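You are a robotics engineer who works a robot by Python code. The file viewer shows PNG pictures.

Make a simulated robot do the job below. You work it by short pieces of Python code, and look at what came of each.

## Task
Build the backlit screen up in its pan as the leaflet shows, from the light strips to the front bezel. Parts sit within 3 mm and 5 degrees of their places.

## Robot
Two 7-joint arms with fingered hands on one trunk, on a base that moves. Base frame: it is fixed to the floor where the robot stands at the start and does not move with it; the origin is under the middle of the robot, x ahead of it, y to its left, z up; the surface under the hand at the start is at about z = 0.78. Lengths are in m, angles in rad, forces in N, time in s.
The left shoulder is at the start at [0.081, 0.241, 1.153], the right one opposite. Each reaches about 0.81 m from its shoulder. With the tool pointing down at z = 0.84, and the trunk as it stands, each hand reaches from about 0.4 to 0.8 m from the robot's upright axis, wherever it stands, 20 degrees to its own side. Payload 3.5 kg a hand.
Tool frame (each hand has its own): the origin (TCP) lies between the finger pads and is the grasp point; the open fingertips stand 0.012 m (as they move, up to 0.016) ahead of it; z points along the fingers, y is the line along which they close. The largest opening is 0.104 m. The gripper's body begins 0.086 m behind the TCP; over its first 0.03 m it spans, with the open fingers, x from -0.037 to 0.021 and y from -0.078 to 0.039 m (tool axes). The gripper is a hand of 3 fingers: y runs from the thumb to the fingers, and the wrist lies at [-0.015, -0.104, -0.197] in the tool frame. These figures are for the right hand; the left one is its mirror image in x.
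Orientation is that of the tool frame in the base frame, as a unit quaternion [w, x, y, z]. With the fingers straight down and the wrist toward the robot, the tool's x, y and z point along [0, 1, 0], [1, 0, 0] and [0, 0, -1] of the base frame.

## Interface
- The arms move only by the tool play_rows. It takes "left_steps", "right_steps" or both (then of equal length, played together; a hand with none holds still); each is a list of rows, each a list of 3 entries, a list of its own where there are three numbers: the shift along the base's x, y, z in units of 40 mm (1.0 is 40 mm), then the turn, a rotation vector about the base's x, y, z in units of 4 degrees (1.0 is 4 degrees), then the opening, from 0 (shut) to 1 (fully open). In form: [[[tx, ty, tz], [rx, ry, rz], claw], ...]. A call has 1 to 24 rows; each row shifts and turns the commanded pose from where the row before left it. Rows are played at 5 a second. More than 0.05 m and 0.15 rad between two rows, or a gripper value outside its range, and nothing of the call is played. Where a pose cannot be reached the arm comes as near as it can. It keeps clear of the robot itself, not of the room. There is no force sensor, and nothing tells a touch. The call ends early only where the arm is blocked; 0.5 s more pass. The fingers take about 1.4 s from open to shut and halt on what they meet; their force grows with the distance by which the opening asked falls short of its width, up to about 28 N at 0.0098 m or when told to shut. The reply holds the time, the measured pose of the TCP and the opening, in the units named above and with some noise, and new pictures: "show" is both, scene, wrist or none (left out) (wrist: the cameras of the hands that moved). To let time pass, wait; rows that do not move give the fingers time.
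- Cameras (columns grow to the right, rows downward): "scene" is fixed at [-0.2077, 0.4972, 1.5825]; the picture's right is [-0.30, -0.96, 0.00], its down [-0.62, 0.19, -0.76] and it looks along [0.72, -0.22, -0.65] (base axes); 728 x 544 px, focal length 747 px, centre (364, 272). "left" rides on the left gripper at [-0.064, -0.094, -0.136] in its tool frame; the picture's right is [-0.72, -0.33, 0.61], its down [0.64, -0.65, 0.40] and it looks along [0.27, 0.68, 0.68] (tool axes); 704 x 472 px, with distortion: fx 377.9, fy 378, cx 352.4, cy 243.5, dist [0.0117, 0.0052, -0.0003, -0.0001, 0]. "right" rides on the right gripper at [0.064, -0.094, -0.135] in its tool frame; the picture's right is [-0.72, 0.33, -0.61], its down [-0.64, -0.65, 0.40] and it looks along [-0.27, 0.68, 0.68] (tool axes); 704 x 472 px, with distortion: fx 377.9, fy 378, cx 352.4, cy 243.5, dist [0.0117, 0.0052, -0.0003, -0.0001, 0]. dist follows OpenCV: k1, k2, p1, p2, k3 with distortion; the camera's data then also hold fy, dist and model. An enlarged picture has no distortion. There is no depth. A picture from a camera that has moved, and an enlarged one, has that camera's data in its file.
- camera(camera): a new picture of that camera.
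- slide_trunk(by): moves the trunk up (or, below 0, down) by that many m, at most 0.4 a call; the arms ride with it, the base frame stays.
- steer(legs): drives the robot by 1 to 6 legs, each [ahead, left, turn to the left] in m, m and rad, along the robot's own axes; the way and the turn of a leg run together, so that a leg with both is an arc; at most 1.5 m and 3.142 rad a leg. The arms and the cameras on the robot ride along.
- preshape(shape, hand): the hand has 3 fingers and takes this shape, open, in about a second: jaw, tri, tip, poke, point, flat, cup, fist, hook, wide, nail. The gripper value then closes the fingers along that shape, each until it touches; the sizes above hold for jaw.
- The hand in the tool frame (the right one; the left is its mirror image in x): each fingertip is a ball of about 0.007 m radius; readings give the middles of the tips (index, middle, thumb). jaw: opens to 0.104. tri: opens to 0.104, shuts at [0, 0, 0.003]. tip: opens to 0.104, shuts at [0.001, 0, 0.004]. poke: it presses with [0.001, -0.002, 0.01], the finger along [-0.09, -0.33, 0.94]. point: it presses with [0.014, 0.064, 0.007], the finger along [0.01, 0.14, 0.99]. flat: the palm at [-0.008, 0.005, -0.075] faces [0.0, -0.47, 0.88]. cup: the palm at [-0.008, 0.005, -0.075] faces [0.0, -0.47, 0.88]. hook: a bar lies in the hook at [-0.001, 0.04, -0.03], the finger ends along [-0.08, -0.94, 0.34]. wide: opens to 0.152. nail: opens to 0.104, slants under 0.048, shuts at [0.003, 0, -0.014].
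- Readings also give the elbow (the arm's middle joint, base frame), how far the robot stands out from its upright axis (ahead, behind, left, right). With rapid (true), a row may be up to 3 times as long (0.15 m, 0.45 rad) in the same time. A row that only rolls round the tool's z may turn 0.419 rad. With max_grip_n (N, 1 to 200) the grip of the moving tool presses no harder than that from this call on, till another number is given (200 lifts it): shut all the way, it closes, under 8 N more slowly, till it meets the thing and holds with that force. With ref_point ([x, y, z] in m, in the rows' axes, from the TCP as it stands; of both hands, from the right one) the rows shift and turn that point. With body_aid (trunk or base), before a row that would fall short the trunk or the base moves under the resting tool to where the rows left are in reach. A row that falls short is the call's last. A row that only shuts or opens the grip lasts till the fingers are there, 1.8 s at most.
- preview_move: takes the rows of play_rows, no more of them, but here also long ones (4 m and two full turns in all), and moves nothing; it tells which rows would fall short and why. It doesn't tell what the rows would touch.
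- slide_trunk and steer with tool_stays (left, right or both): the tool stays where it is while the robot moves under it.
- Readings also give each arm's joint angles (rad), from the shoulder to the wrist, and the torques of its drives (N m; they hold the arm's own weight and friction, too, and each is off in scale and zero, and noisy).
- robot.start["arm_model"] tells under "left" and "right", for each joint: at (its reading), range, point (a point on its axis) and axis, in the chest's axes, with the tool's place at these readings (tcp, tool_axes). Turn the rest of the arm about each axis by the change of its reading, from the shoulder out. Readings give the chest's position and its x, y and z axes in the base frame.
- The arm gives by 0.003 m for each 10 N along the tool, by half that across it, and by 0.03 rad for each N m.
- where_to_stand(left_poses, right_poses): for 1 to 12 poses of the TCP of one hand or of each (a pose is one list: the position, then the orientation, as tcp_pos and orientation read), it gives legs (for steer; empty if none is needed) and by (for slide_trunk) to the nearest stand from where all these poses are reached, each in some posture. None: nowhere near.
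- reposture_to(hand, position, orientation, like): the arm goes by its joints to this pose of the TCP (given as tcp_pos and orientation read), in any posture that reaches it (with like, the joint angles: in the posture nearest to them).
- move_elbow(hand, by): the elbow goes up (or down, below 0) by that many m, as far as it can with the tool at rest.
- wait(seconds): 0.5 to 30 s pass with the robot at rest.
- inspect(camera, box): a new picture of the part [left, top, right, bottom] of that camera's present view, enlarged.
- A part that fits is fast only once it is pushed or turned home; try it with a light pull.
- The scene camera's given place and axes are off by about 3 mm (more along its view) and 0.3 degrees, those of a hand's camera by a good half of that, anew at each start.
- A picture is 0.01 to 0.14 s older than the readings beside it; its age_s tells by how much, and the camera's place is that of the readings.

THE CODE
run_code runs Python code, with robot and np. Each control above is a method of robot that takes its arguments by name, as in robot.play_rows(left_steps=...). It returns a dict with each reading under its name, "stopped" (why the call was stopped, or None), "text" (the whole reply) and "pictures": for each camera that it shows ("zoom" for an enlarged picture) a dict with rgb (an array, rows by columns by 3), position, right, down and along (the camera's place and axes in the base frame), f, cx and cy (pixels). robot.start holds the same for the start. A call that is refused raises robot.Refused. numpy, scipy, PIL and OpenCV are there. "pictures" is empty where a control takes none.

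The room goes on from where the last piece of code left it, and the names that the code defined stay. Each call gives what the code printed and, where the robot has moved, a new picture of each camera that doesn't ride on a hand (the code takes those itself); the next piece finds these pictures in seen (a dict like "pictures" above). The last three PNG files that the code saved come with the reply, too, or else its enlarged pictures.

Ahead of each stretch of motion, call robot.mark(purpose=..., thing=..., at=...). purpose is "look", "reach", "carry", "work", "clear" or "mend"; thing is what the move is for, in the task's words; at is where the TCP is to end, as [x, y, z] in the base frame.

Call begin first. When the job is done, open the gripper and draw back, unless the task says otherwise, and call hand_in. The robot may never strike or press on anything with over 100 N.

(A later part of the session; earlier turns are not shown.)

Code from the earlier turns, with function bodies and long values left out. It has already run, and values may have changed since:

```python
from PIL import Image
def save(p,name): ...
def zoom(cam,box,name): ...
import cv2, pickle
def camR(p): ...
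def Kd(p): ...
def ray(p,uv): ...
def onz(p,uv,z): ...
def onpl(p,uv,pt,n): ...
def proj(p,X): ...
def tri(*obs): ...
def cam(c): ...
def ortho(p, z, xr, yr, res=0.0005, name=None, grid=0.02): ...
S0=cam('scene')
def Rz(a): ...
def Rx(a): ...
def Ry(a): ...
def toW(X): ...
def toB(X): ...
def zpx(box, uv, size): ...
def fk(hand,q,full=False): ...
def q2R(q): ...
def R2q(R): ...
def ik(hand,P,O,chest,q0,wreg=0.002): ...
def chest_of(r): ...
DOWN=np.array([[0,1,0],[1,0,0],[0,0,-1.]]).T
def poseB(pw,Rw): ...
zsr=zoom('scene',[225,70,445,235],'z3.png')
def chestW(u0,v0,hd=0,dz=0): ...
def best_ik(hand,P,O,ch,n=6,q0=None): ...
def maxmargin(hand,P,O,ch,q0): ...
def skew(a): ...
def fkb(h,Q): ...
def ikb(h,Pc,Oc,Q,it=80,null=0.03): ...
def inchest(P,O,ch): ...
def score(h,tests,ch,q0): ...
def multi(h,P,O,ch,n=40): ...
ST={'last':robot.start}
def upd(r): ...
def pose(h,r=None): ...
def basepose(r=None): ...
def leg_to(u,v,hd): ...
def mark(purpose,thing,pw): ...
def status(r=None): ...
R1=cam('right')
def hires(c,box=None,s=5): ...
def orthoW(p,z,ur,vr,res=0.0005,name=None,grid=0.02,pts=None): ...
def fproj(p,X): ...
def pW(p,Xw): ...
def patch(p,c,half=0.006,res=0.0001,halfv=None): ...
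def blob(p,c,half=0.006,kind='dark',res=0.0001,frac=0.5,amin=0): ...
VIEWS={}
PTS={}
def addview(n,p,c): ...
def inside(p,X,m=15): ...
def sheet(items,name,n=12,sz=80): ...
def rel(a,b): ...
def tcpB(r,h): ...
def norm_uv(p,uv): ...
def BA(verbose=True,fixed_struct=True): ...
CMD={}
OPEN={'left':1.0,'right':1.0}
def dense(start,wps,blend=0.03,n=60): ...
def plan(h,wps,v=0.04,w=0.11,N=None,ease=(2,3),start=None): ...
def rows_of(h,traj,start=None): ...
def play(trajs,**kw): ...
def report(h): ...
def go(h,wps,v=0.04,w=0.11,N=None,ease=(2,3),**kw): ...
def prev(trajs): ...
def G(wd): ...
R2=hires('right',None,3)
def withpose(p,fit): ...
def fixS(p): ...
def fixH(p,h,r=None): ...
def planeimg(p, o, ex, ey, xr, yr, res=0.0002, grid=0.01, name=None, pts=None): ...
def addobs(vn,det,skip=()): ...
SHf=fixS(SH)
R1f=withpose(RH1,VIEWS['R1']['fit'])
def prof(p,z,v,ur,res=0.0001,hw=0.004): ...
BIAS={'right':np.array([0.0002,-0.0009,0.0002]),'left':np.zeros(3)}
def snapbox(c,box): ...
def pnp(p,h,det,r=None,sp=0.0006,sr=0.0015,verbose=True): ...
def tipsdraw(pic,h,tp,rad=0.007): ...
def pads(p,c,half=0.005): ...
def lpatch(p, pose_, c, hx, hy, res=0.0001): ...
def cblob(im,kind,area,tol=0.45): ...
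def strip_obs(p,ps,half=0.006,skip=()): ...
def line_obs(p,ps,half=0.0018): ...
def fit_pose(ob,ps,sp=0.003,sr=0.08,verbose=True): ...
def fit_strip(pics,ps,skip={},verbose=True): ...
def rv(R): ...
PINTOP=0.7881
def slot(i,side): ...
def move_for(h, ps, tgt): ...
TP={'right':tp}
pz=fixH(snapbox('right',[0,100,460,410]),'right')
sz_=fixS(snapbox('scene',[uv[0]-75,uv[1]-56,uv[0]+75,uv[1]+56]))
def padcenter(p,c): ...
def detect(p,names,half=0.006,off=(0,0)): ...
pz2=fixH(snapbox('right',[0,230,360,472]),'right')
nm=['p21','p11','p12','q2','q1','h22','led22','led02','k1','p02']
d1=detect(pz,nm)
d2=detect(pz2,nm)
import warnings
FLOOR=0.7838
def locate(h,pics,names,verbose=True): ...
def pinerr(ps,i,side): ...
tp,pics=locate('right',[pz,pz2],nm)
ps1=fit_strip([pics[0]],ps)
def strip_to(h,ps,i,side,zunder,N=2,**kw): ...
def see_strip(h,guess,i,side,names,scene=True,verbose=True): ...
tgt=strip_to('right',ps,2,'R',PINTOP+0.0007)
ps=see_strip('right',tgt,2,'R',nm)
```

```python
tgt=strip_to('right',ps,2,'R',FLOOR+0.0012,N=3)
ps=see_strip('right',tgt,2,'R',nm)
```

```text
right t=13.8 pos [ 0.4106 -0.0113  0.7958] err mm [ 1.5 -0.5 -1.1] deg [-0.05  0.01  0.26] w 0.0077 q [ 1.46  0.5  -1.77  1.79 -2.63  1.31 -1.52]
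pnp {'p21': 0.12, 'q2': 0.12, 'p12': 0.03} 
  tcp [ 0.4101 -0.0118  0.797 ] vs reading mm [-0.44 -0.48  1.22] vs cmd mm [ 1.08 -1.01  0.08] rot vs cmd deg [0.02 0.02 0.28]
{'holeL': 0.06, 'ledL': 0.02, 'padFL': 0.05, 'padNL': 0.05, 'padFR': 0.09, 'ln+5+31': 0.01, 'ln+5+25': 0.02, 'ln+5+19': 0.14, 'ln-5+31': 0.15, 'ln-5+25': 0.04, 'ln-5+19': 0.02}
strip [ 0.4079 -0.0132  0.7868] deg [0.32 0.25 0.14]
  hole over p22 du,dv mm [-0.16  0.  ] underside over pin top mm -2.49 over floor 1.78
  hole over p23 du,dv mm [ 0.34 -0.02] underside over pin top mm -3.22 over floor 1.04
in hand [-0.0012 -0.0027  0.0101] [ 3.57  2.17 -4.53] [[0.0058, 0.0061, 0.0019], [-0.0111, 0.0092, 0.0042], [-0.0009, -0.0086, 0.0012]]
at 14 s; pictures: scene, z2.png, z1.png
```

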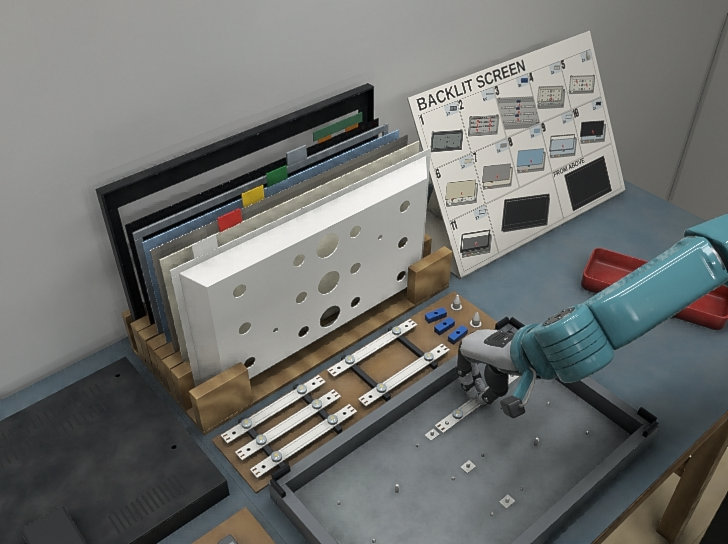

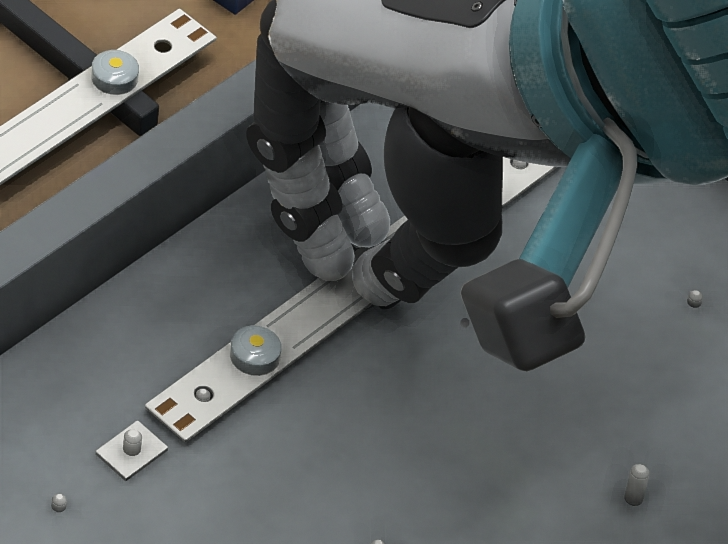

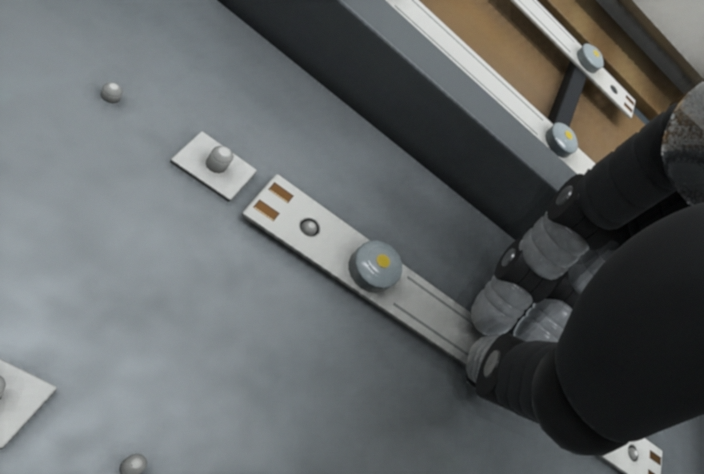

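```python
# reflector face position from two views
R2f=withpose(R2,VIEWS['R2']['fit']); S0f=fixS(S0)
for a_,b_ in [((330,316),(341*3,148*3)),((328,282),(411*3,80*3))]:
    q=norm_uv(cam_:=dict(R1,position=R1['position']),(b_[0]/3,b_[1]/3)); uvh=(R2f['f']*q[0]+R2f['cx'],R2f['f']*q[1]+R2f['cy'])
    X,e=tri((S0f,a_),(R2f,uvh)); print('reflector hole',toW(X),e)
BIAS['right']=np.array([0.0011,-0.0007,0.0002])
p0,Rc=CMD['right']
mark('clear','light strip',[0.41,-0.012,0.84])
r=play({'right':[(p0,Rc,G(0.02))]})
mark('reach','light strip',[0.573,0.0386,0.8018])
tgt=np.array([0.573,0.0386,0.812])-BIAS['right']
r=go('right',[([p0[0],p0[1],0.845],Rc,G(0.02),0.02),([tgt[0]-0.005,tgt[1],0.842],DOWN,G(0.02),0.02),(tgt,DOWN,G(0.02))],v=0.035)
tp,pics=locate('right',[snapbox('right',[0,100,460,410])],['h01','h11','h21','led11','led21','h22','led22'])
save(pics[0],'z1.png')
uv=pW(S0f,[0.408,-0.013,0.785]); s_=fixS(snapbox('scene',[uv[0]-75,uv[1]-56,uv[0]+75,uv[1]+56])); save(s_,'z2.png')
c,Rs_=slot(2,'R'); q=fit_strip([s_],(np.array([c[0],c[1],0.7854]),Rs_)); pinerr(q,2,'R')
```

```text
reflector hole [0.6204 0.0791 0.8455] [0.0002 0.0002]
reflector hole [0.6214 0.0792 0.9093] [0.0002 0.0002]
right t=15.5 pos [ 0.41   -0.0115  0.7975] err mm [ 0.9 -0.7  0.6] deg [0.05 0.06 0.27] w 0.0191 q [ 1.46  0.5  -1.77  1.79 -2.63  1.31 -1.52]
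right t=17.9 pos [0.5714 0.0392 0.8107] err mm [-0.5 -0.1 -1.1] deg [ 0.06 -0.1   0.04] w 0.018 q [ 1.49  0.01 -1.64  0.66 -2.18  0.86 -2.24]
pnp {'h11': 0.12, 'h21': 0.05, 'led21': 0.08, 'h22': 0.08, 'led22': 0.05} 
  tcp [0.5721 0.0394 0.811 ] vs reading mm [0.67 0.19 0.3 ] vs cmd mm [ 0.19  0.1  -0.8 ] rot vs cmd deg [ 0.02 -0.06  0.03]
{'holeL': 0.17, 'ledL': 0.04, 'padFL': 0.08, 'padNL': 0.06, 'holeR': 0.18, 'ledR': 0.04, 'padFR': 0.08, 'padNR': 0.08, 'ln+5+31': 0.03, 'ln+5+25': 0.03, 'ln+5+19': 0.02, 'ln+5-19': 0.03, 'ln+5-25': 0.02, 'ln+5-31': 0.0, 'ln-5+31': 0.04, 'ln-5+25': 0.03, 'ln-5+19': 0.03, 'ln-5-19': 0.04, 'ln-5-25': 0.04, 'ln-5-31': 0.02}
strip [ 0.4107 -0.0158  0.781 ] deg [-0.46 -0.77 -0.38]
  hole over p22 du,dv mm [ 3.24 -2.65] underside over pin top mm -9.23 over floor -4.97
  hole over p23 du,dv mm [ 2.57 -2.67] underside over pin top mm -8.19 over floor -3.93
at 18 s; pictures: scene, z1.png, z2.png
```

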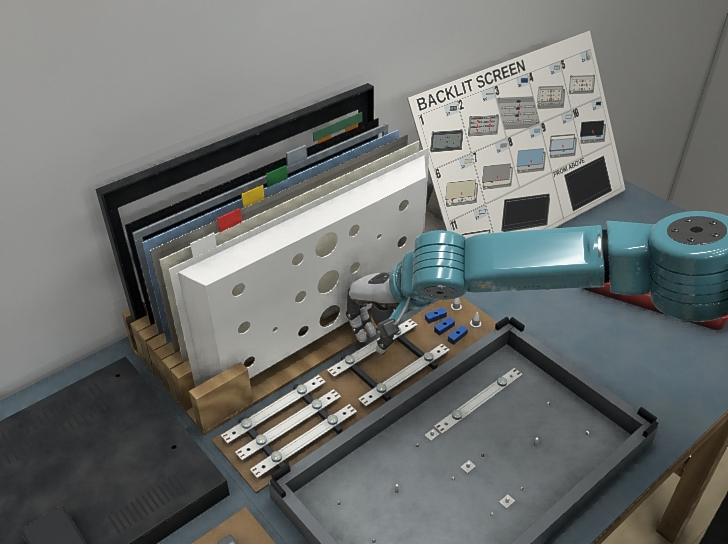

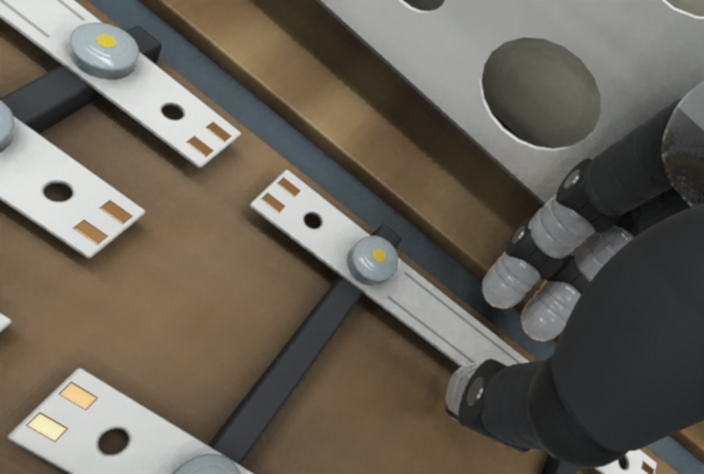

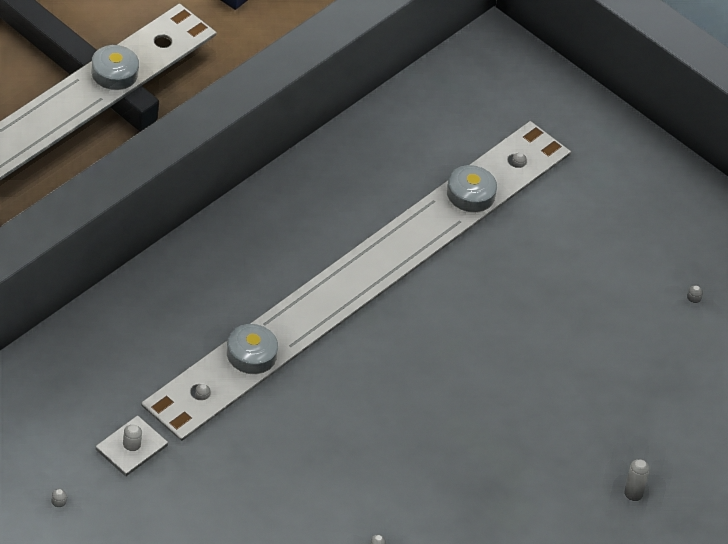

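```python
print(ST['last']['right_fingertips'])
zsr2=zoom('scene',[225,70,445,235],'z3.png')
a=np.asarray(zsr['rgb']).astype(float); b=np.asarray(zsr2['rgb']).astype(float)
Image.fromarray(np.dstack([a.mean(2),b.mean(2),b.mean(2)]).astype(np.uint8)).save('o1.png')
zz=fixS(snapbox('scene',[300,240,420,350])); save(zz,'z2.png')
```

```text
[[0.0056, 0.0172, 0.0032], [-0.0111, 0.0168, 0.0044], [-0.0004, -0.0181, 0.0026]]
at 18 s; pictures: z3.png, o1.png, z2.png
```

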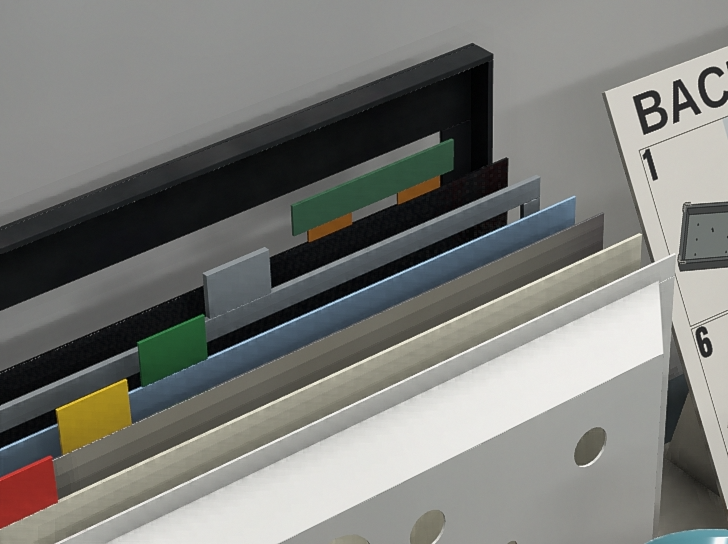

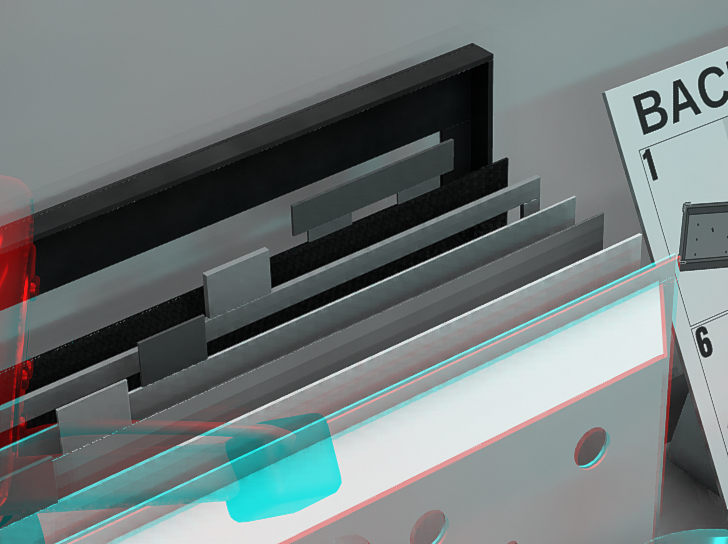

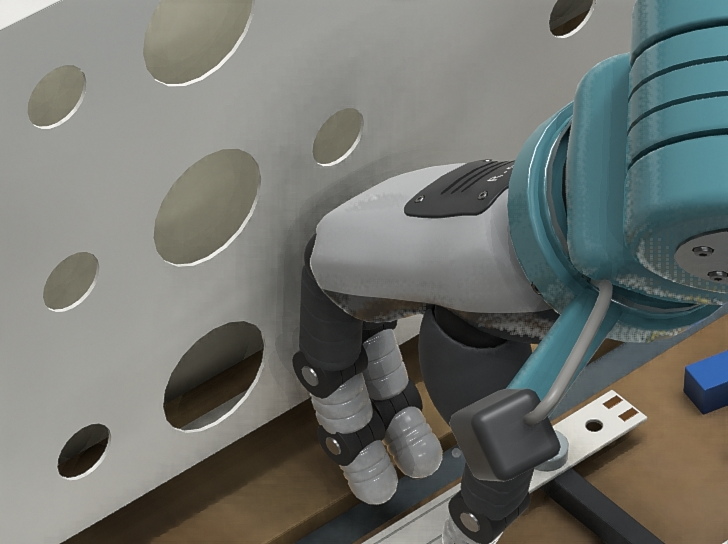

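```python
LEAN=Ry(np.radians(-4))@DOWN
tgt=np.array([0.5712,0.0386,0.8017])-np.array([0.0006,0,-0.0003])
tr=plan('right',[(tgt,LEAN,G(0.020))],N=3,ease=(0,2)); tr+=[(tgt,LEAN,G(0.020)),(tgt,LEAN,0.0)]
r=play({'right':tr},max_grip_n=10); print(r['right_fingertips'])
tp,pics=locate('right',[snapbox('right',[0,100,460,410])],['h01','h11','h21','led11','led21'])
save(pics[0],'z1.png')
uv=pW(S0f,[0.572,0.0386,0.794]); s_=fixS(snapbox('scene',[uv[0]-60,uv[1]-50,uv[0]+60,uv[1]+40])); save(s_,'z2.png')
ps=fit_strip([pics[0],s_],(np.array([0.570,0.0386,0.7943]),np.eye(3))); print('in hand',tp[1].T@(ps[0]-tp[0]))
```

```text
right t=20.0 pos [0.5707 0.0384 0.8025] err mm [ 0.1 -0.2  0.5] deg [-0.11  0.22  0.03] w 0.0087 q [ 1.48  0.05 -1.68  0.77 -2.3   0.83 -2.08]
[[0.0057, 0.0077, 0.0032], [-0.0107, 0.0121, 0.003], [-0.0001, -0.0076, 0.0002]]
pnp {'h11': 0.03, 'h21': 0.07, 'led21': 0.1} 
  tcp [0.5712 0.0395 0.804 ] vs reading mm [0.53 1.06 1.48] vs cmd mm [0.59 0.91 1.98] rot vs cmd deg [-0.1   0.21  0.08]
{'holeL': 0.21, 'ledL': 0.09, 'padFL': 0.09, 'padNL': 0.04, 'holeR': 0.55, 'ln+5+31': 0.06, 'ln+5+25': 0.06, 'ln+5+19': 0.07, 'ln-5+31': 0.16, 'ln-5+25': 0.14, 'ln-5+19': 0.12, 'padNR': 0.06}
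strip [0.5712 0.039  0.7944] deg [-0.02 -0.58 -0.97]
in hand [-0.0005 -0.0006  0.0095]
at 20 s; pictures: scene, z1.png, z2.png
```

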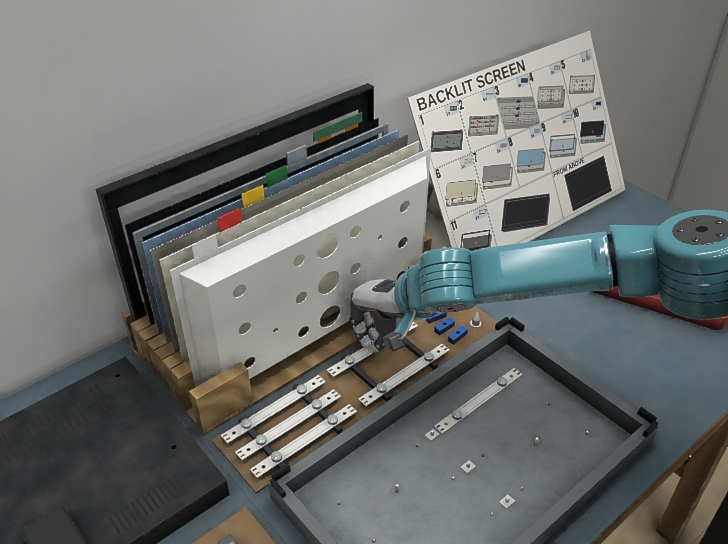

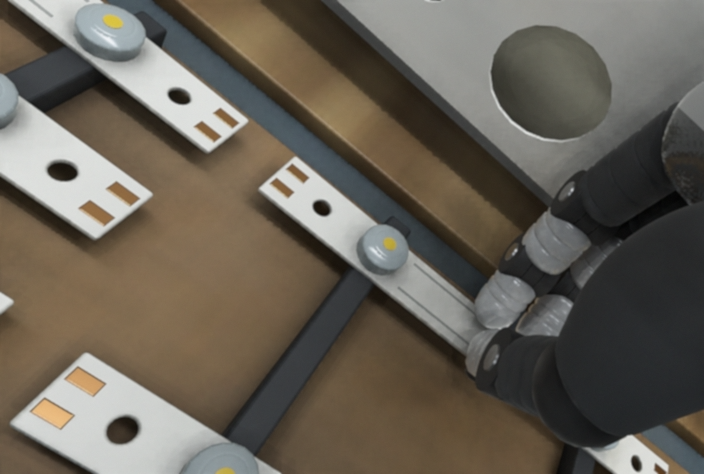

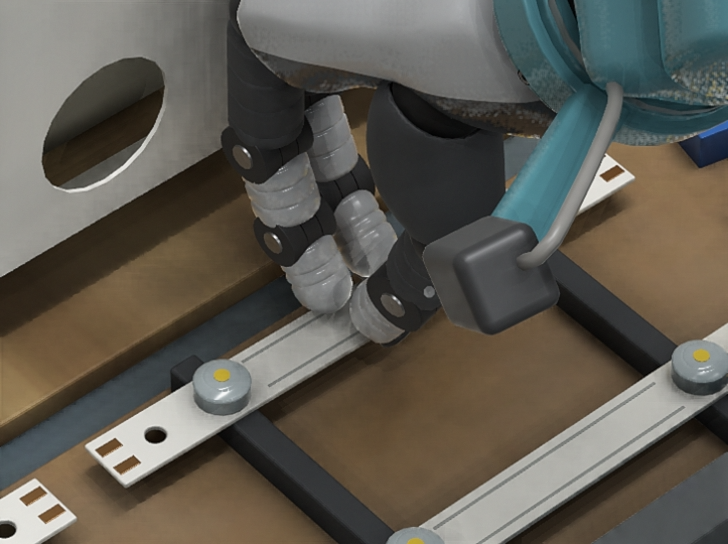

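```python
def inhand(h,ps): tp=TP[h]; return tp[1].T@(ps[0]-tp[0]), tp[1].T@ps[1]
def guess_from(h,ih):
    p,O=pose(h); return p+O@ih[0], O@ih[1]
def see_held(h,ih,names,scene=True,verbose=False):
    box=[0,100,460,410] if h=='right' else [244,100,704,410]
    raw=snapbox(h,box); pic=fixH(raw,h)
    if len(detect(pic,names))>=2: tp,pics=locate(h,[raw],names,verbose); pic=pics[0]
    else: tp=TP[h]=pose(h)
    g=(tp[0]+tp[1]@ih[0],tp[1]@ih[1]); use=[pic]; save(pic,'z1.png')
    if scene:
        uv=np.clip(pW(S0f,g[0]),[70,52],[728-70,544-52]); s_=fixS(snapbox('scene',[uv[0]-70,uv[1]-52,uv[0]+70,uv[1]+52])); use.append(s_); save(s_,'z2.png')
    ps=fit_strip(use,g); ih=inhand(h,ps); print('in hand',ih[0],rv(ih[1]@DOWN),ST['last'][h+'_fingertips']); return ps,ih
ih=inhand('right',ps)
mark('carry','light strip',[0.344,-0.013,0.797])
p0,Rc=CMD['right']
r=go('right',[(p0+[-0.004,0,0.035],Rc,0)],v=0.012,ease=(2,1))
ps,ih=see_held('right',ih,['h01','h11','h21','led11','led21'])
```

```text
right t=21.5 pos [0.5672 0.0393 0.8354] err mm [ 0.6  0.7 -1.6] deg [-0.17  0.31  0.03] w 0.0084 q [ 1.54  0.11 -1.67  0.91 -2.29  0.92 -2.06]
{'holeL': 0.17, 'ledL': 0.1, 'padFL': 0.03, 'padNL': 0.09, 'holeR': 0.59, 'padFR': 0.24, 'ln+5+31': 0.13, 'ln+5+25': 0.12, 'ln+5+19': 0.15, 'ln-5+31': 0.18, 'ln-5+25': 0.19, 'ln-5+19': 0.17, 'padNR': 0.06}
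strip [0.5669 0.0382 0.8266] deg [ 0.94 -0.5   2.2 ]
in hand [-0.0005 -0.0011  0.0095] [ 3.21  1.17 -2.1 ] [[0.0057, 0.0077, 0.0032], [-0.0116, 0.0103, 0.0043], [-0.0001, -0.0076, 0.0002]]
at 21 s; pictures: scene, z1.png, z2.png
```

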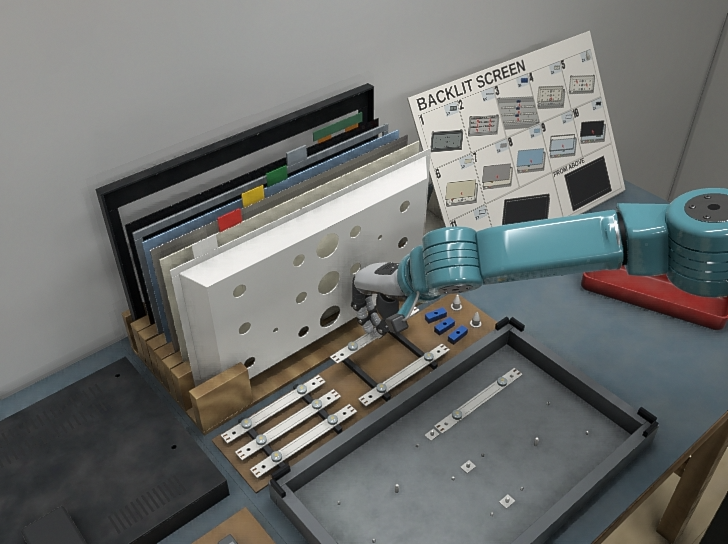

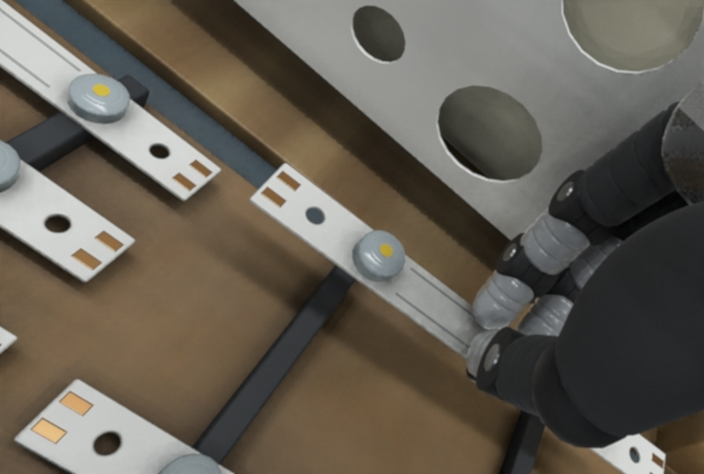

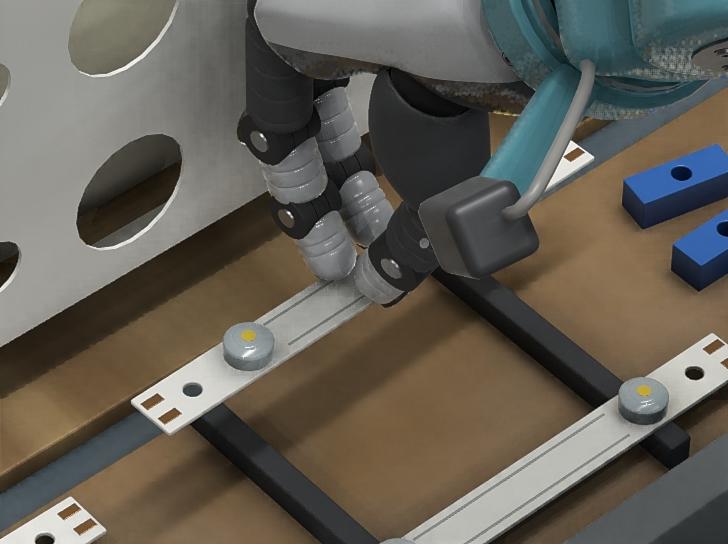

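```python
def carry_strip(h,ps,i,side,extra=(0,0,0)):
    c,Rs_=slot(i,side); tgt=(np.array([c[0],c[1],PINTOP+0.0016+0.0025]),Rs_)
    pc,Rc=move_for(h,ps,tgt); pc=pc+np.array(extra)
    r=go(h,[([pc[0]+0.006,pc[1],0.842 if i==2 else 0.838],Rc,0,0.025),(pc,Rc,0)],v=0.028,ease=(2,3)); return tgt
tgt=carry_strip('right',ps,1,'R')
nm=['p21','p11','p01','p02','q2','q1','q0','k0']
ps=see_strip('right',tgt,1,'R',nm)
```

```text
right t=24.3 pos [ 0.3431 -0.013   0.8011] err mm [ 0.5 -0.5 -1.5] deg [0.15 0.04 0.07] w 0.0084 q [ 1.45  0.58 -1.83  2.07 -2.71  1.43 -1.4 ]
pnp {'p11': 0.24, 'p02': 0.14, 'q2': 0.15, 'q1': 0.15} 
  tcp [ 0.3431 -0.013   0.8016] vs reading mm [-0.04  0.09  0.49] vs cmd mm [ 0.45 -0.43 -0.98] rot vs cmd deg [0.17 0.08 0.06]
{'holeL': 0.12, 'ledL': 0.08, 'padFL': 0.08, 'padNL': 0.07, 'holeR': 0.32, 'padFR': 0.22, 'ln+5+31': 0.05, 'ln+5+25': 0.07, 'ln+5+19': 0.12, 'ln-5+31': 0.14, 'ln-5+25': 0.13, 'ln-5+19': 0.12, 'ln+5-19': 0.11, 'ln+5-25': 0.11}
strip [ 0.3427 -0.0136  0.7916] deg [ 0.51 -0.17  0.52]
  hole over p12 du,dv mm [-0.78 -0.55] underside over pin top mm 2.52 over floor 6.79
  hole over p13 du,dv mm [ 0.6  -0.61] underside over pin top mm 1.36 over floor 5.63
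in hand [-0.0006 -0.0009  0.01  ] [ 3.25  1.39 -2.7 ] [[0.0057, 0.0077, 0.0032], [-0.0116, 0.0103, 0.0043], [-0.0001, -0.0076, 0.0002]]
at 24 s; pictures: scene, z2.png, z1.png
```

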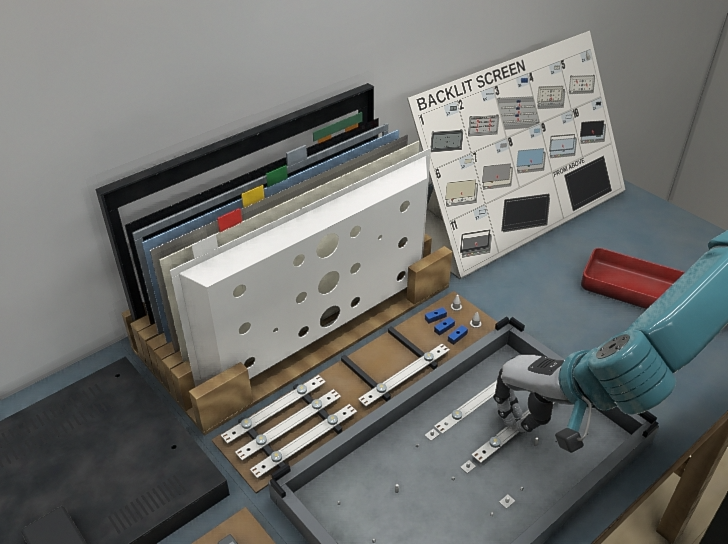

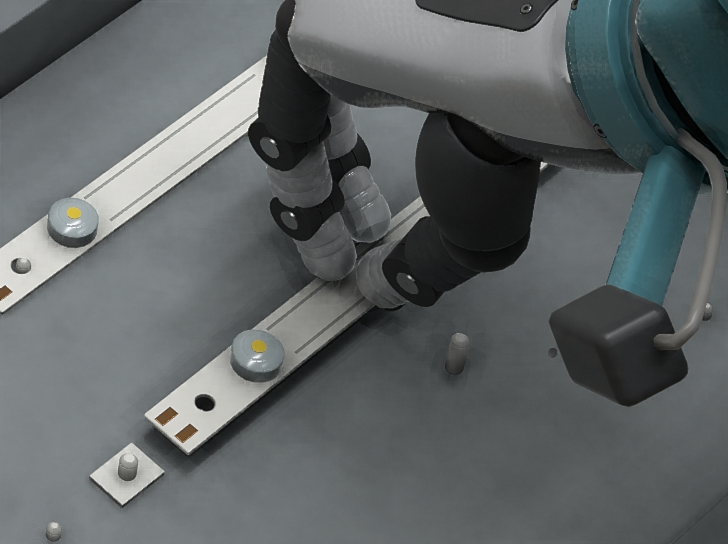

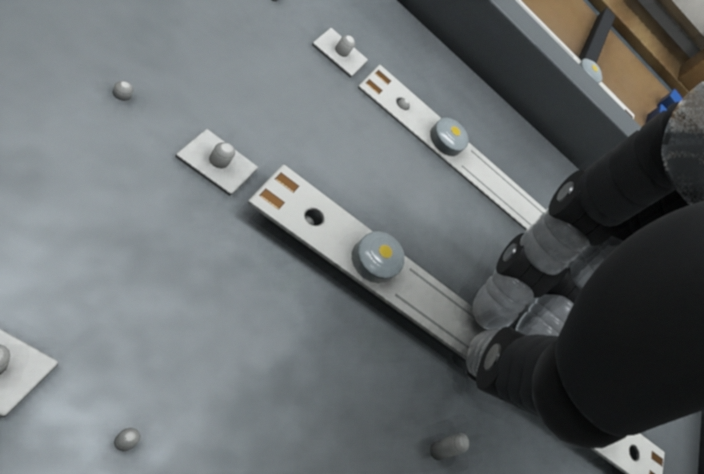

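```python
def seat_strip(h,ps,i,side,z=0.0012):
    c,Rs_=slot(i,side); t1=(np.array([c[0],c[1],PINTOP+0.0016+0.0008]),Rs_); t2=(np.array([c[0],c[1],FLOOR+z+0.0016]),Rs_)
    a=move_for(h,ps,t1); b=move_for(h,ps,t2)
    play({h:[(a[0],a[1],0.),(0.5*(a[0]+b[0]),b[1],0.),(b[0],b[1],0.)]}); return t2
tgt=seat_strip('right',ps,1,'R')
ps=see_strip('right',tgt,1,'R',nm,verbose=False)
```

```text
right t=25.2 pos [ 0.3433 -0.0119  0.7959] err mm [ 0.5 -0.  -1.7] deg [0.18 0.22 0.15] w 0.0084 q [ 1.44  0.56 -1.83  2.05 -2.71  1.43 -1.4 ]
  hole over p12 du,dv mm [-0.16  0.57] underside over pin top mm -3.74 over floor 0.53
  hole over p13 du,dv mm [0.4  0.49] underside over pin top mm -3.89 over floor 0.37
in hand [-0.0005 -0.0011  0.0098] [ 3.36  1.45 -2.82] [[0.0057, 0.0077, 0.0032], [-0.0116, 0.0103, 0.0043], [-0.0001, -0.0076, 0.0002]]
at 25 s; pictures: scene, z2.png, z1.png
```

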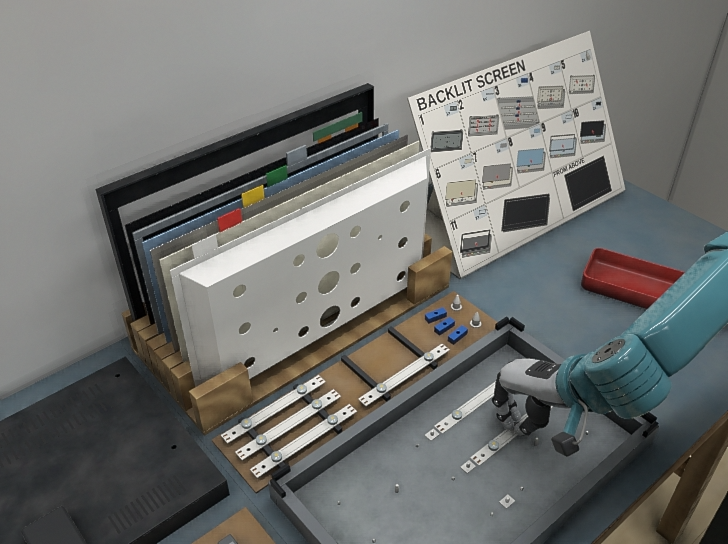

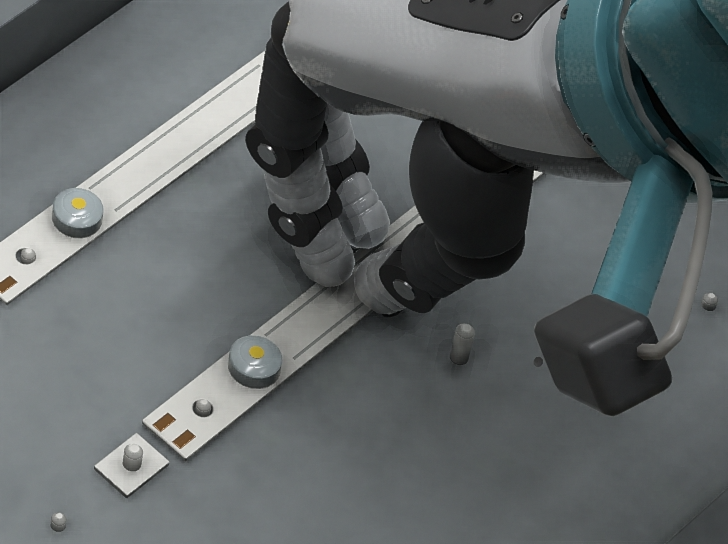

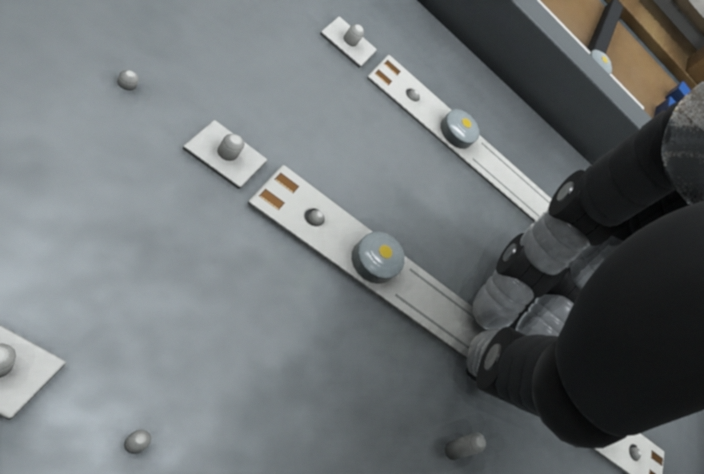

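```python
p0,Rc=CMD['right']
mark('clear','light strip',[0.344,-0.012,0.84])
r=play({'right':[(p0+[0,0,0.0007],Rc,G(0.015))]})
mark('reach','light strip',[0.505,0.0386,0.8033])
tgt=np.array([0.505,0.0386,0.814])-np.array([0.0007,-0.0004,-0.0003])
r=go('right',[([p0[0]+0.002,p0[1],0.843],Rc,G(0.015),0.02),([tgt[0],tgt[1],0.85],DOWN,G(0.013),0.015),(tgt,DOWN,G(0.013))],v=0.035)
tp,pics=locate('right',[snapbox('right',[0,60,460,370])],['h01','h11','h21','led11','led21','led01'])
save(pics[0],'z1.png'); print(r['right_fingertips'])
uv=pW(S0f,[0.375,-0.013,0.785]); s_=fixS(snapbox('scene',[uv[0]-90,uv[1]-66,uv[0]+90,uv[1]+66])); save(s_,'z2.png')
print(detect(pics[0],['h02','led02']))
```

```text
right t=26.3 pos [ 0.3431 -0.0108  0.7962] err mm [ 0.4  1.1 -2.1] deg [0.27 0.28 0.24] w 0.0154 q [ 1.44  0.56 -1.83  2.05 -2.71  1.43 -1.4 ]
right t=28.8 pos [0.5037 0.0385 0.8114] err mm [-0.6 -0.5 -2.9] deg [-0.19 -0.13 -0.06] w 0.0148 q [ 1.51  0.24 -1.7   1.24 -2.37  1.05 -1.86]
pnp {'h01': 0.06, 'h11': 0.05, 'h21': 0.07, 'led11': 0.03, 'led01': 0.03} 
  tcp [0.5042 0.0393 0.812 ] vs reading mm [0.5  0.8  0.58] vs cmd mm [-0.08  0.28 -2.32] rot vs cmd deg [-0.17 -0.08 -0.15]
[[0.0062, 0.0137, 0.004], [-0.0112, 0.0142, 0.0036], [0.0002, -0.0143, 0.0029]]
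{'h02': (array([0.5032, 0.1037, 0.7943]), np.float64(0.004973835979825251)), 'led02': (array([0.5033, 0.0837, 0.8011]), np.float64(0.003623133961947795))}
at 29 s; pictures: scene, z1.png, z2.png
```

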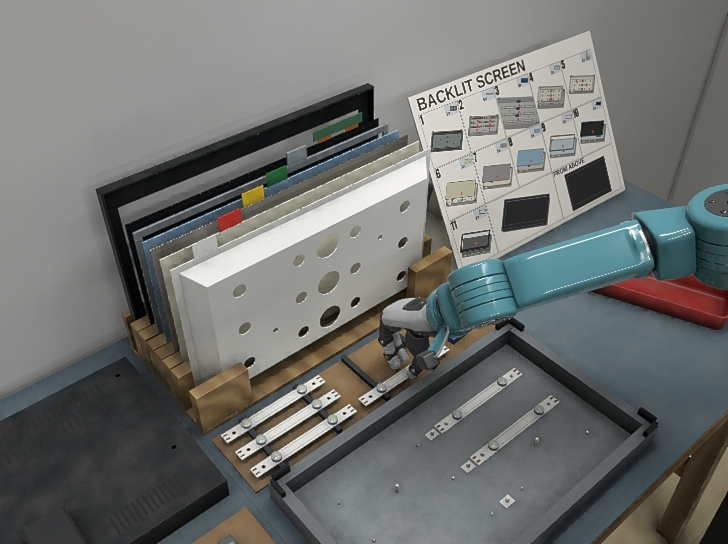

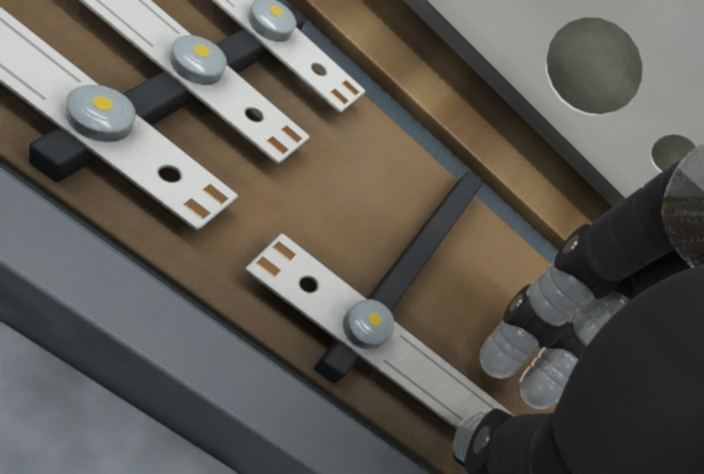

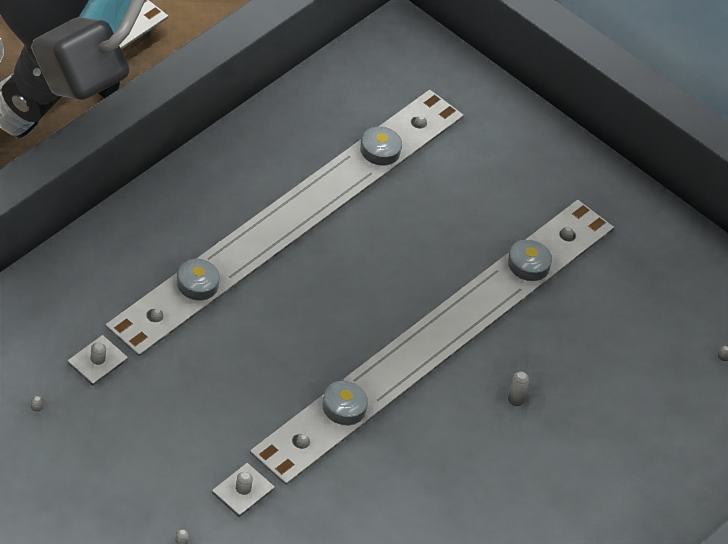

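```python
def cmd_for(h,p,R=None):
    tp=TP[h]; return CMD[h][0]+(np.array(p)-tp[0]), (CMD[h][1] if R is None else R@tp[1].T@CMD[h][1])
pc,Rc=cmd_for('right',[0.5046,0.0390,0.8031])
tr=plan('right',[(pc,Rc,G(0.013))],N=3,ease=(0,2)); tr+=[(pc,Rc,G(0.013)),(pc,Rc,0.0)]
r=play({'right':tr},max_grip_n=10); print(r['right_fingertips'])
ps,ih=see_held('right',(np.array([0,-0.001,0.0095]),DOWN.T),['h01','h11','h21','led11','led21','led01'],verbose=True)
```

```text
right t=30.4 pos [0.506  0.0389 0.8052] err mm [ 1.3  0.2 -0.2] deg [-0.19 -0.13 -0.06] w 0.0061 q [ 1.5   0.23 -1.71  1.22 -2.37  1.04 -1.86]
[[0.0061, 0.0061, 0.0041], [-0.0111, 0.0118, 0.0041], [0.0, -0.0116, 0.0026]]
pnp {'h01': 0.05, 'h11': 0.1, 'led01': 0.02} 
  tcp [0.5057 0.0387 0.8053] vs reading mm [-0.32 -0.23  0.09] vs cmd mm [ 0.98 -0.03 -0.13] rot vs cmd deg [-0.19 -0.11 -0.12]
{'holeL': 0.24, 'ledL': 0.18, 'padFL': 0.2, 'padNL': 0.13, 'ln+5+31': 0.05, 'ln+5+25': 0.06, 'ln+5+19': 0.04, 'ln-5+31': 0.04, 'ln-5+25': 0.03, 'ln-5+19': 0.18, 'padFR': 0.37, 'padNR': 0.14}
strip [0.5019 0.0389 0.7946] deg [-0.16 -0.73 -2.31]
in hand [ 0.0003 -0.0038  0.0107] [-0.62  0.03  2.19] [[0.0061, 0.0061, 0.0041], [-0.0111, 0.0118, 0.0041], [0.0, -0.0116, 0.0026]]
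at 30 s; pictures: scene, z1.png, z2.png
```

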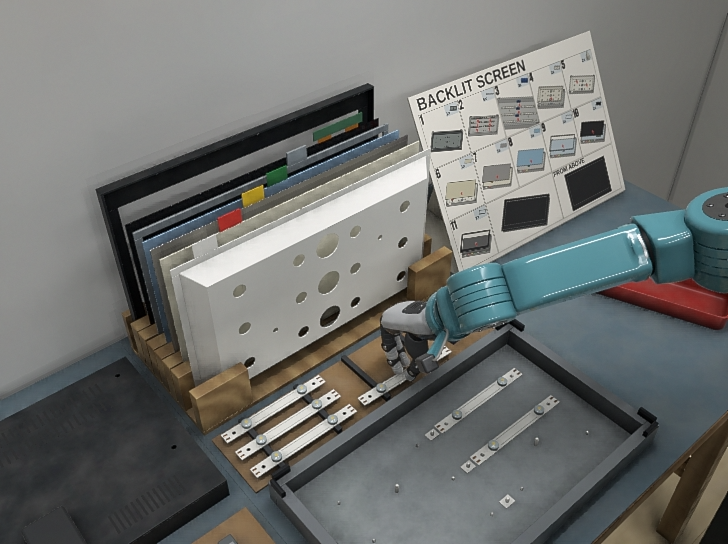

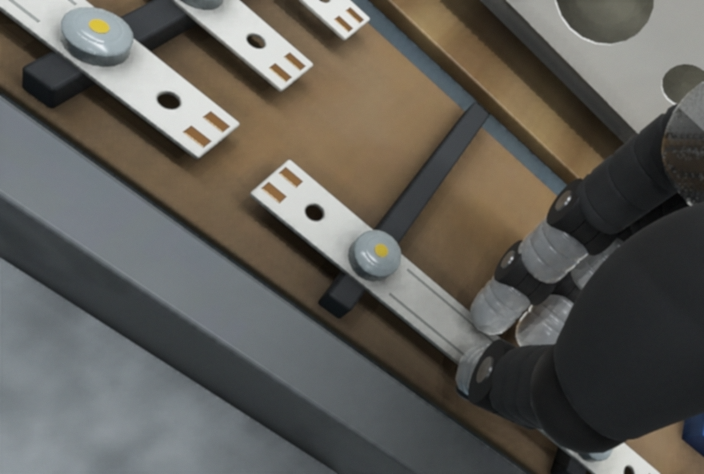

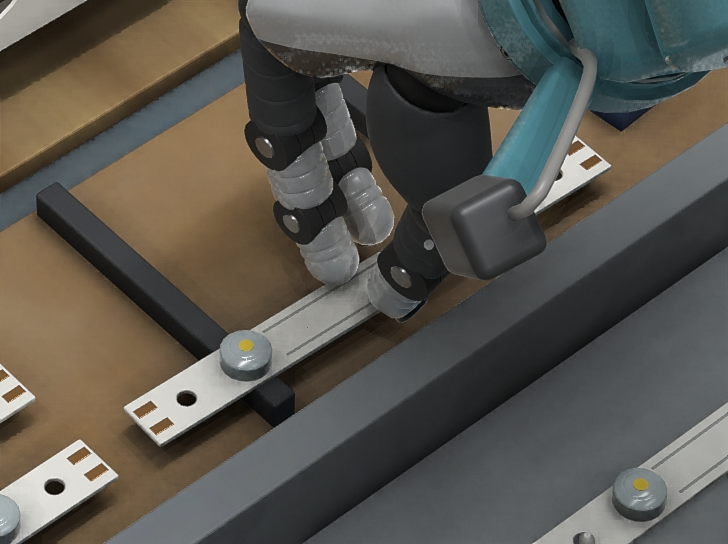

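```python
mark('carry','light strip',[0.279,-0.013,0.797])
p0,Rc=CMD['right']
r=go('right',[(p0+[0,0,0.008],Rc,0)],N=2,ease=(1,0))
save(snapbox('right',[0,100,460,410]),'z1.png'); print(r['right_fingertips'])
ps,ih=see_held('right',ih,['h01','h11','h21','led11','led21','led01'],verbose=True)
```

```text
right t=31.3 pos [0.5065 0.0381 0.8112] err mm [ 1.8 -0.6 -2.2] deg [-0.19 -0.13 -0.06] w 0.0038 q [ 1.51  0.24 -1.7   1.24 -2.36  1.05 -1.87]
[[0.0062, 0.0039, 0.0029], [-0.0103, 0.0097, 0.003], [-0.0002, -0.0076, 0.0016]]
pnp {'h01': 0.06, 'h11': 0.14, 'led01': 0.06} 
  tcp [0.5056 0.0393 0.8127] vs reading mm [-0.87  1.19  1.46] vs cmd mm [ 0.96  0.61 -0.75] rot vs cmd deg [-0.16 -0.11 -0.12]
{'ledL': 0.02, 'padNL': 0.04, 'ln+5+19': 0.25, 'ln-5+31': 0.41, 'ln-5+25': 0.29, 'ln-5+19': 1.0}
strip [0.5005 0.0395 0.801 ] deg [  1.89 -24.79  -0.51]
in hand [ 0.0002 -0.0052  0.0117] [-24.67   2.07   0.43] [[0.0062, 0.0039, 0.0029], [-0.0103, 0.0097, 0.003], [-0.0002, -0.0076, 0.0016]]
at 31 s; pictures: scene, z1.png, z2.png
```

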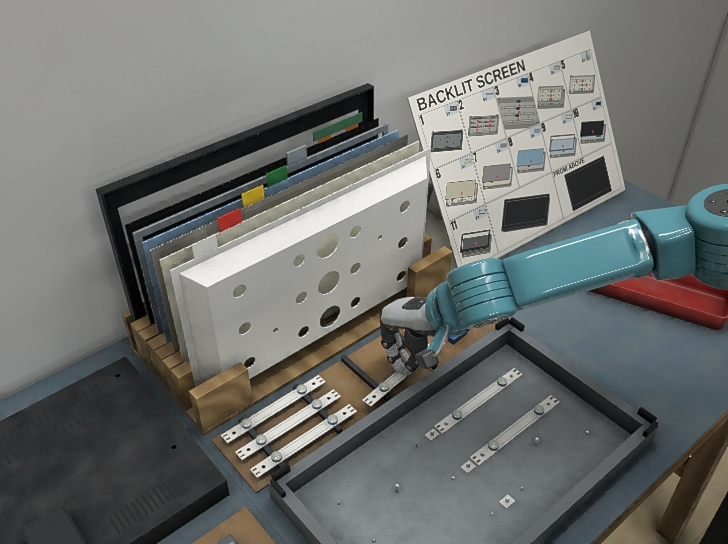

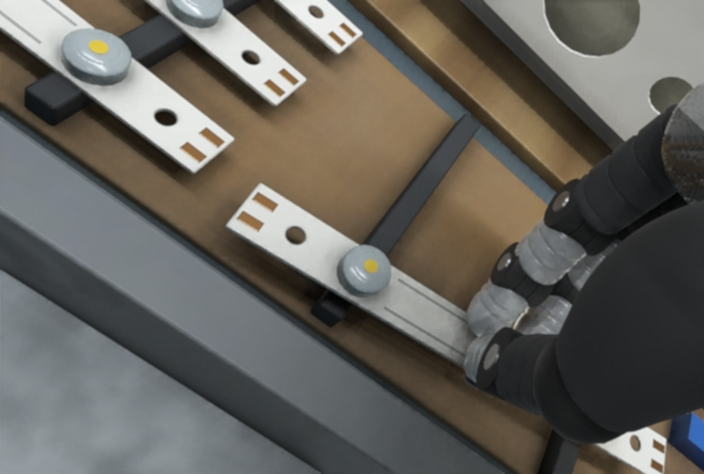

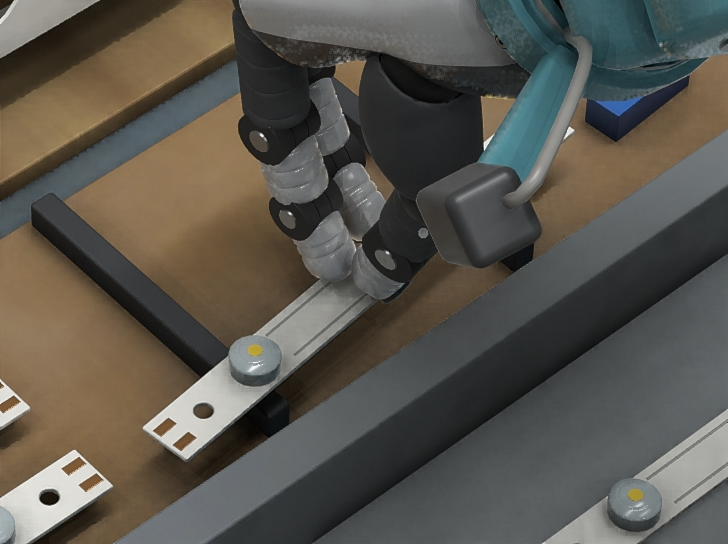

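```python
def fit_strip_ms(pics,g,verbose=True):
    best=None
    for yaw in (0,3,-3,6,-6,9):
        for pit in (0,3,-3):
            s=(g[0],Rz(np.radians(yaw))@Rx(np.radians(pit))@g[1]); n=sum(len(strip_obs(p,s)) for p in pics)
            if n<2: continue
            try: q=fit_strip(pics,s,verbose=False)
            except Exception as e: continue
            ob=[o for p in pics for o in strip_obs(p,q)+line_obs(p,q)]
            sc=0
            for o in ob:
                hit=q[1].T@(toW(onpl(o[0],o[3],toB(q[0]+q[1]@o[2]),toB(q[1][:,2])))-q[0]); e=(hit-o[2])[:2]; e=np.linalg.norm(e) if o[5] is None else abs(e[0])
                sc+=(e<0.0004)*(1 if o[5] is None else 0.5)
            if best is None or sc>best[0]: best=(sc,q)
        if best and best[0]>=(11 if len(pics)>1 else 7): break
    return fit_strip(pics,best[1],verbose=verbose)
def see_held(h,ih,names,scene=True,verbose=False):
    box=[0,100,460,410] if h=='right' else [244,100,704,410]
    raw=snapbox(h,box); pic=fixH(raw,h)
    if len(detect(pic,names))>=2: tp,pics=locate(h,[raw],names,verbose); pic=pics[0]
    else: tp=TP[h]=pose(h)
    g=(tp[0]+tp[1]@ih[0],tp[1]@ih[1]); use=[pic]; save(pic,'z1.png')
    if scene:
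        uv=np.clip(pW(S0f,g[0]),[70,52],[728-70,544-52]); s_=fixS(snapbox('scene',[uv[0]-70,uv[1]-52,uv[0]+70,uv[1]+52])); use.append(s_); save(s_,'z2.png')
    ps=fit_strip_ms(use,g); ih=inhand(h,ps); print('in hand',ih[0],rv(ih[1]@DOWN),ST['last'][h+'_fingertips']); ST['use']=use; return ps,ih
ps,ih=see_held('right',(np.array([0,-0.003,0.0105]),DOWN.T),['h01','h11','h21','led11','led21','led01'])
save(snapbox('right',[250,250,400,390]),'z1.png'); save(snapbox('scene',[380,340,440,385]),'z2.png')
```

```text
{'holeL': 0.1, 'ledL': 0.11, 'padFL': 0.06, 'padNL': 0.1, 'holeR': 0.26, 'padFR': 0.08, 'padNR': 0.03, 'ln+5+31': 0.06, 'ln+5+25': 0.05, 'ln+5+19': 0.06, 'ln-5+31': 0.13, 'ln-5+25': 0.04, 'ln-5+19': 0.12}
strip [0.5027 0.0396 0.8022] deg [-0.11  0.34  6.6 ]
in hand [ 0.0003 -0.0029  0.0104] [ 0.44  0.05 -6.72] [[0.0062, 0.0039, 0.0029], [-0.0103, 0.0097, 0.003], [-0.0002, -0.0076, 0.0016]]
at 31 s; pictures: z1.png, z2.png
```

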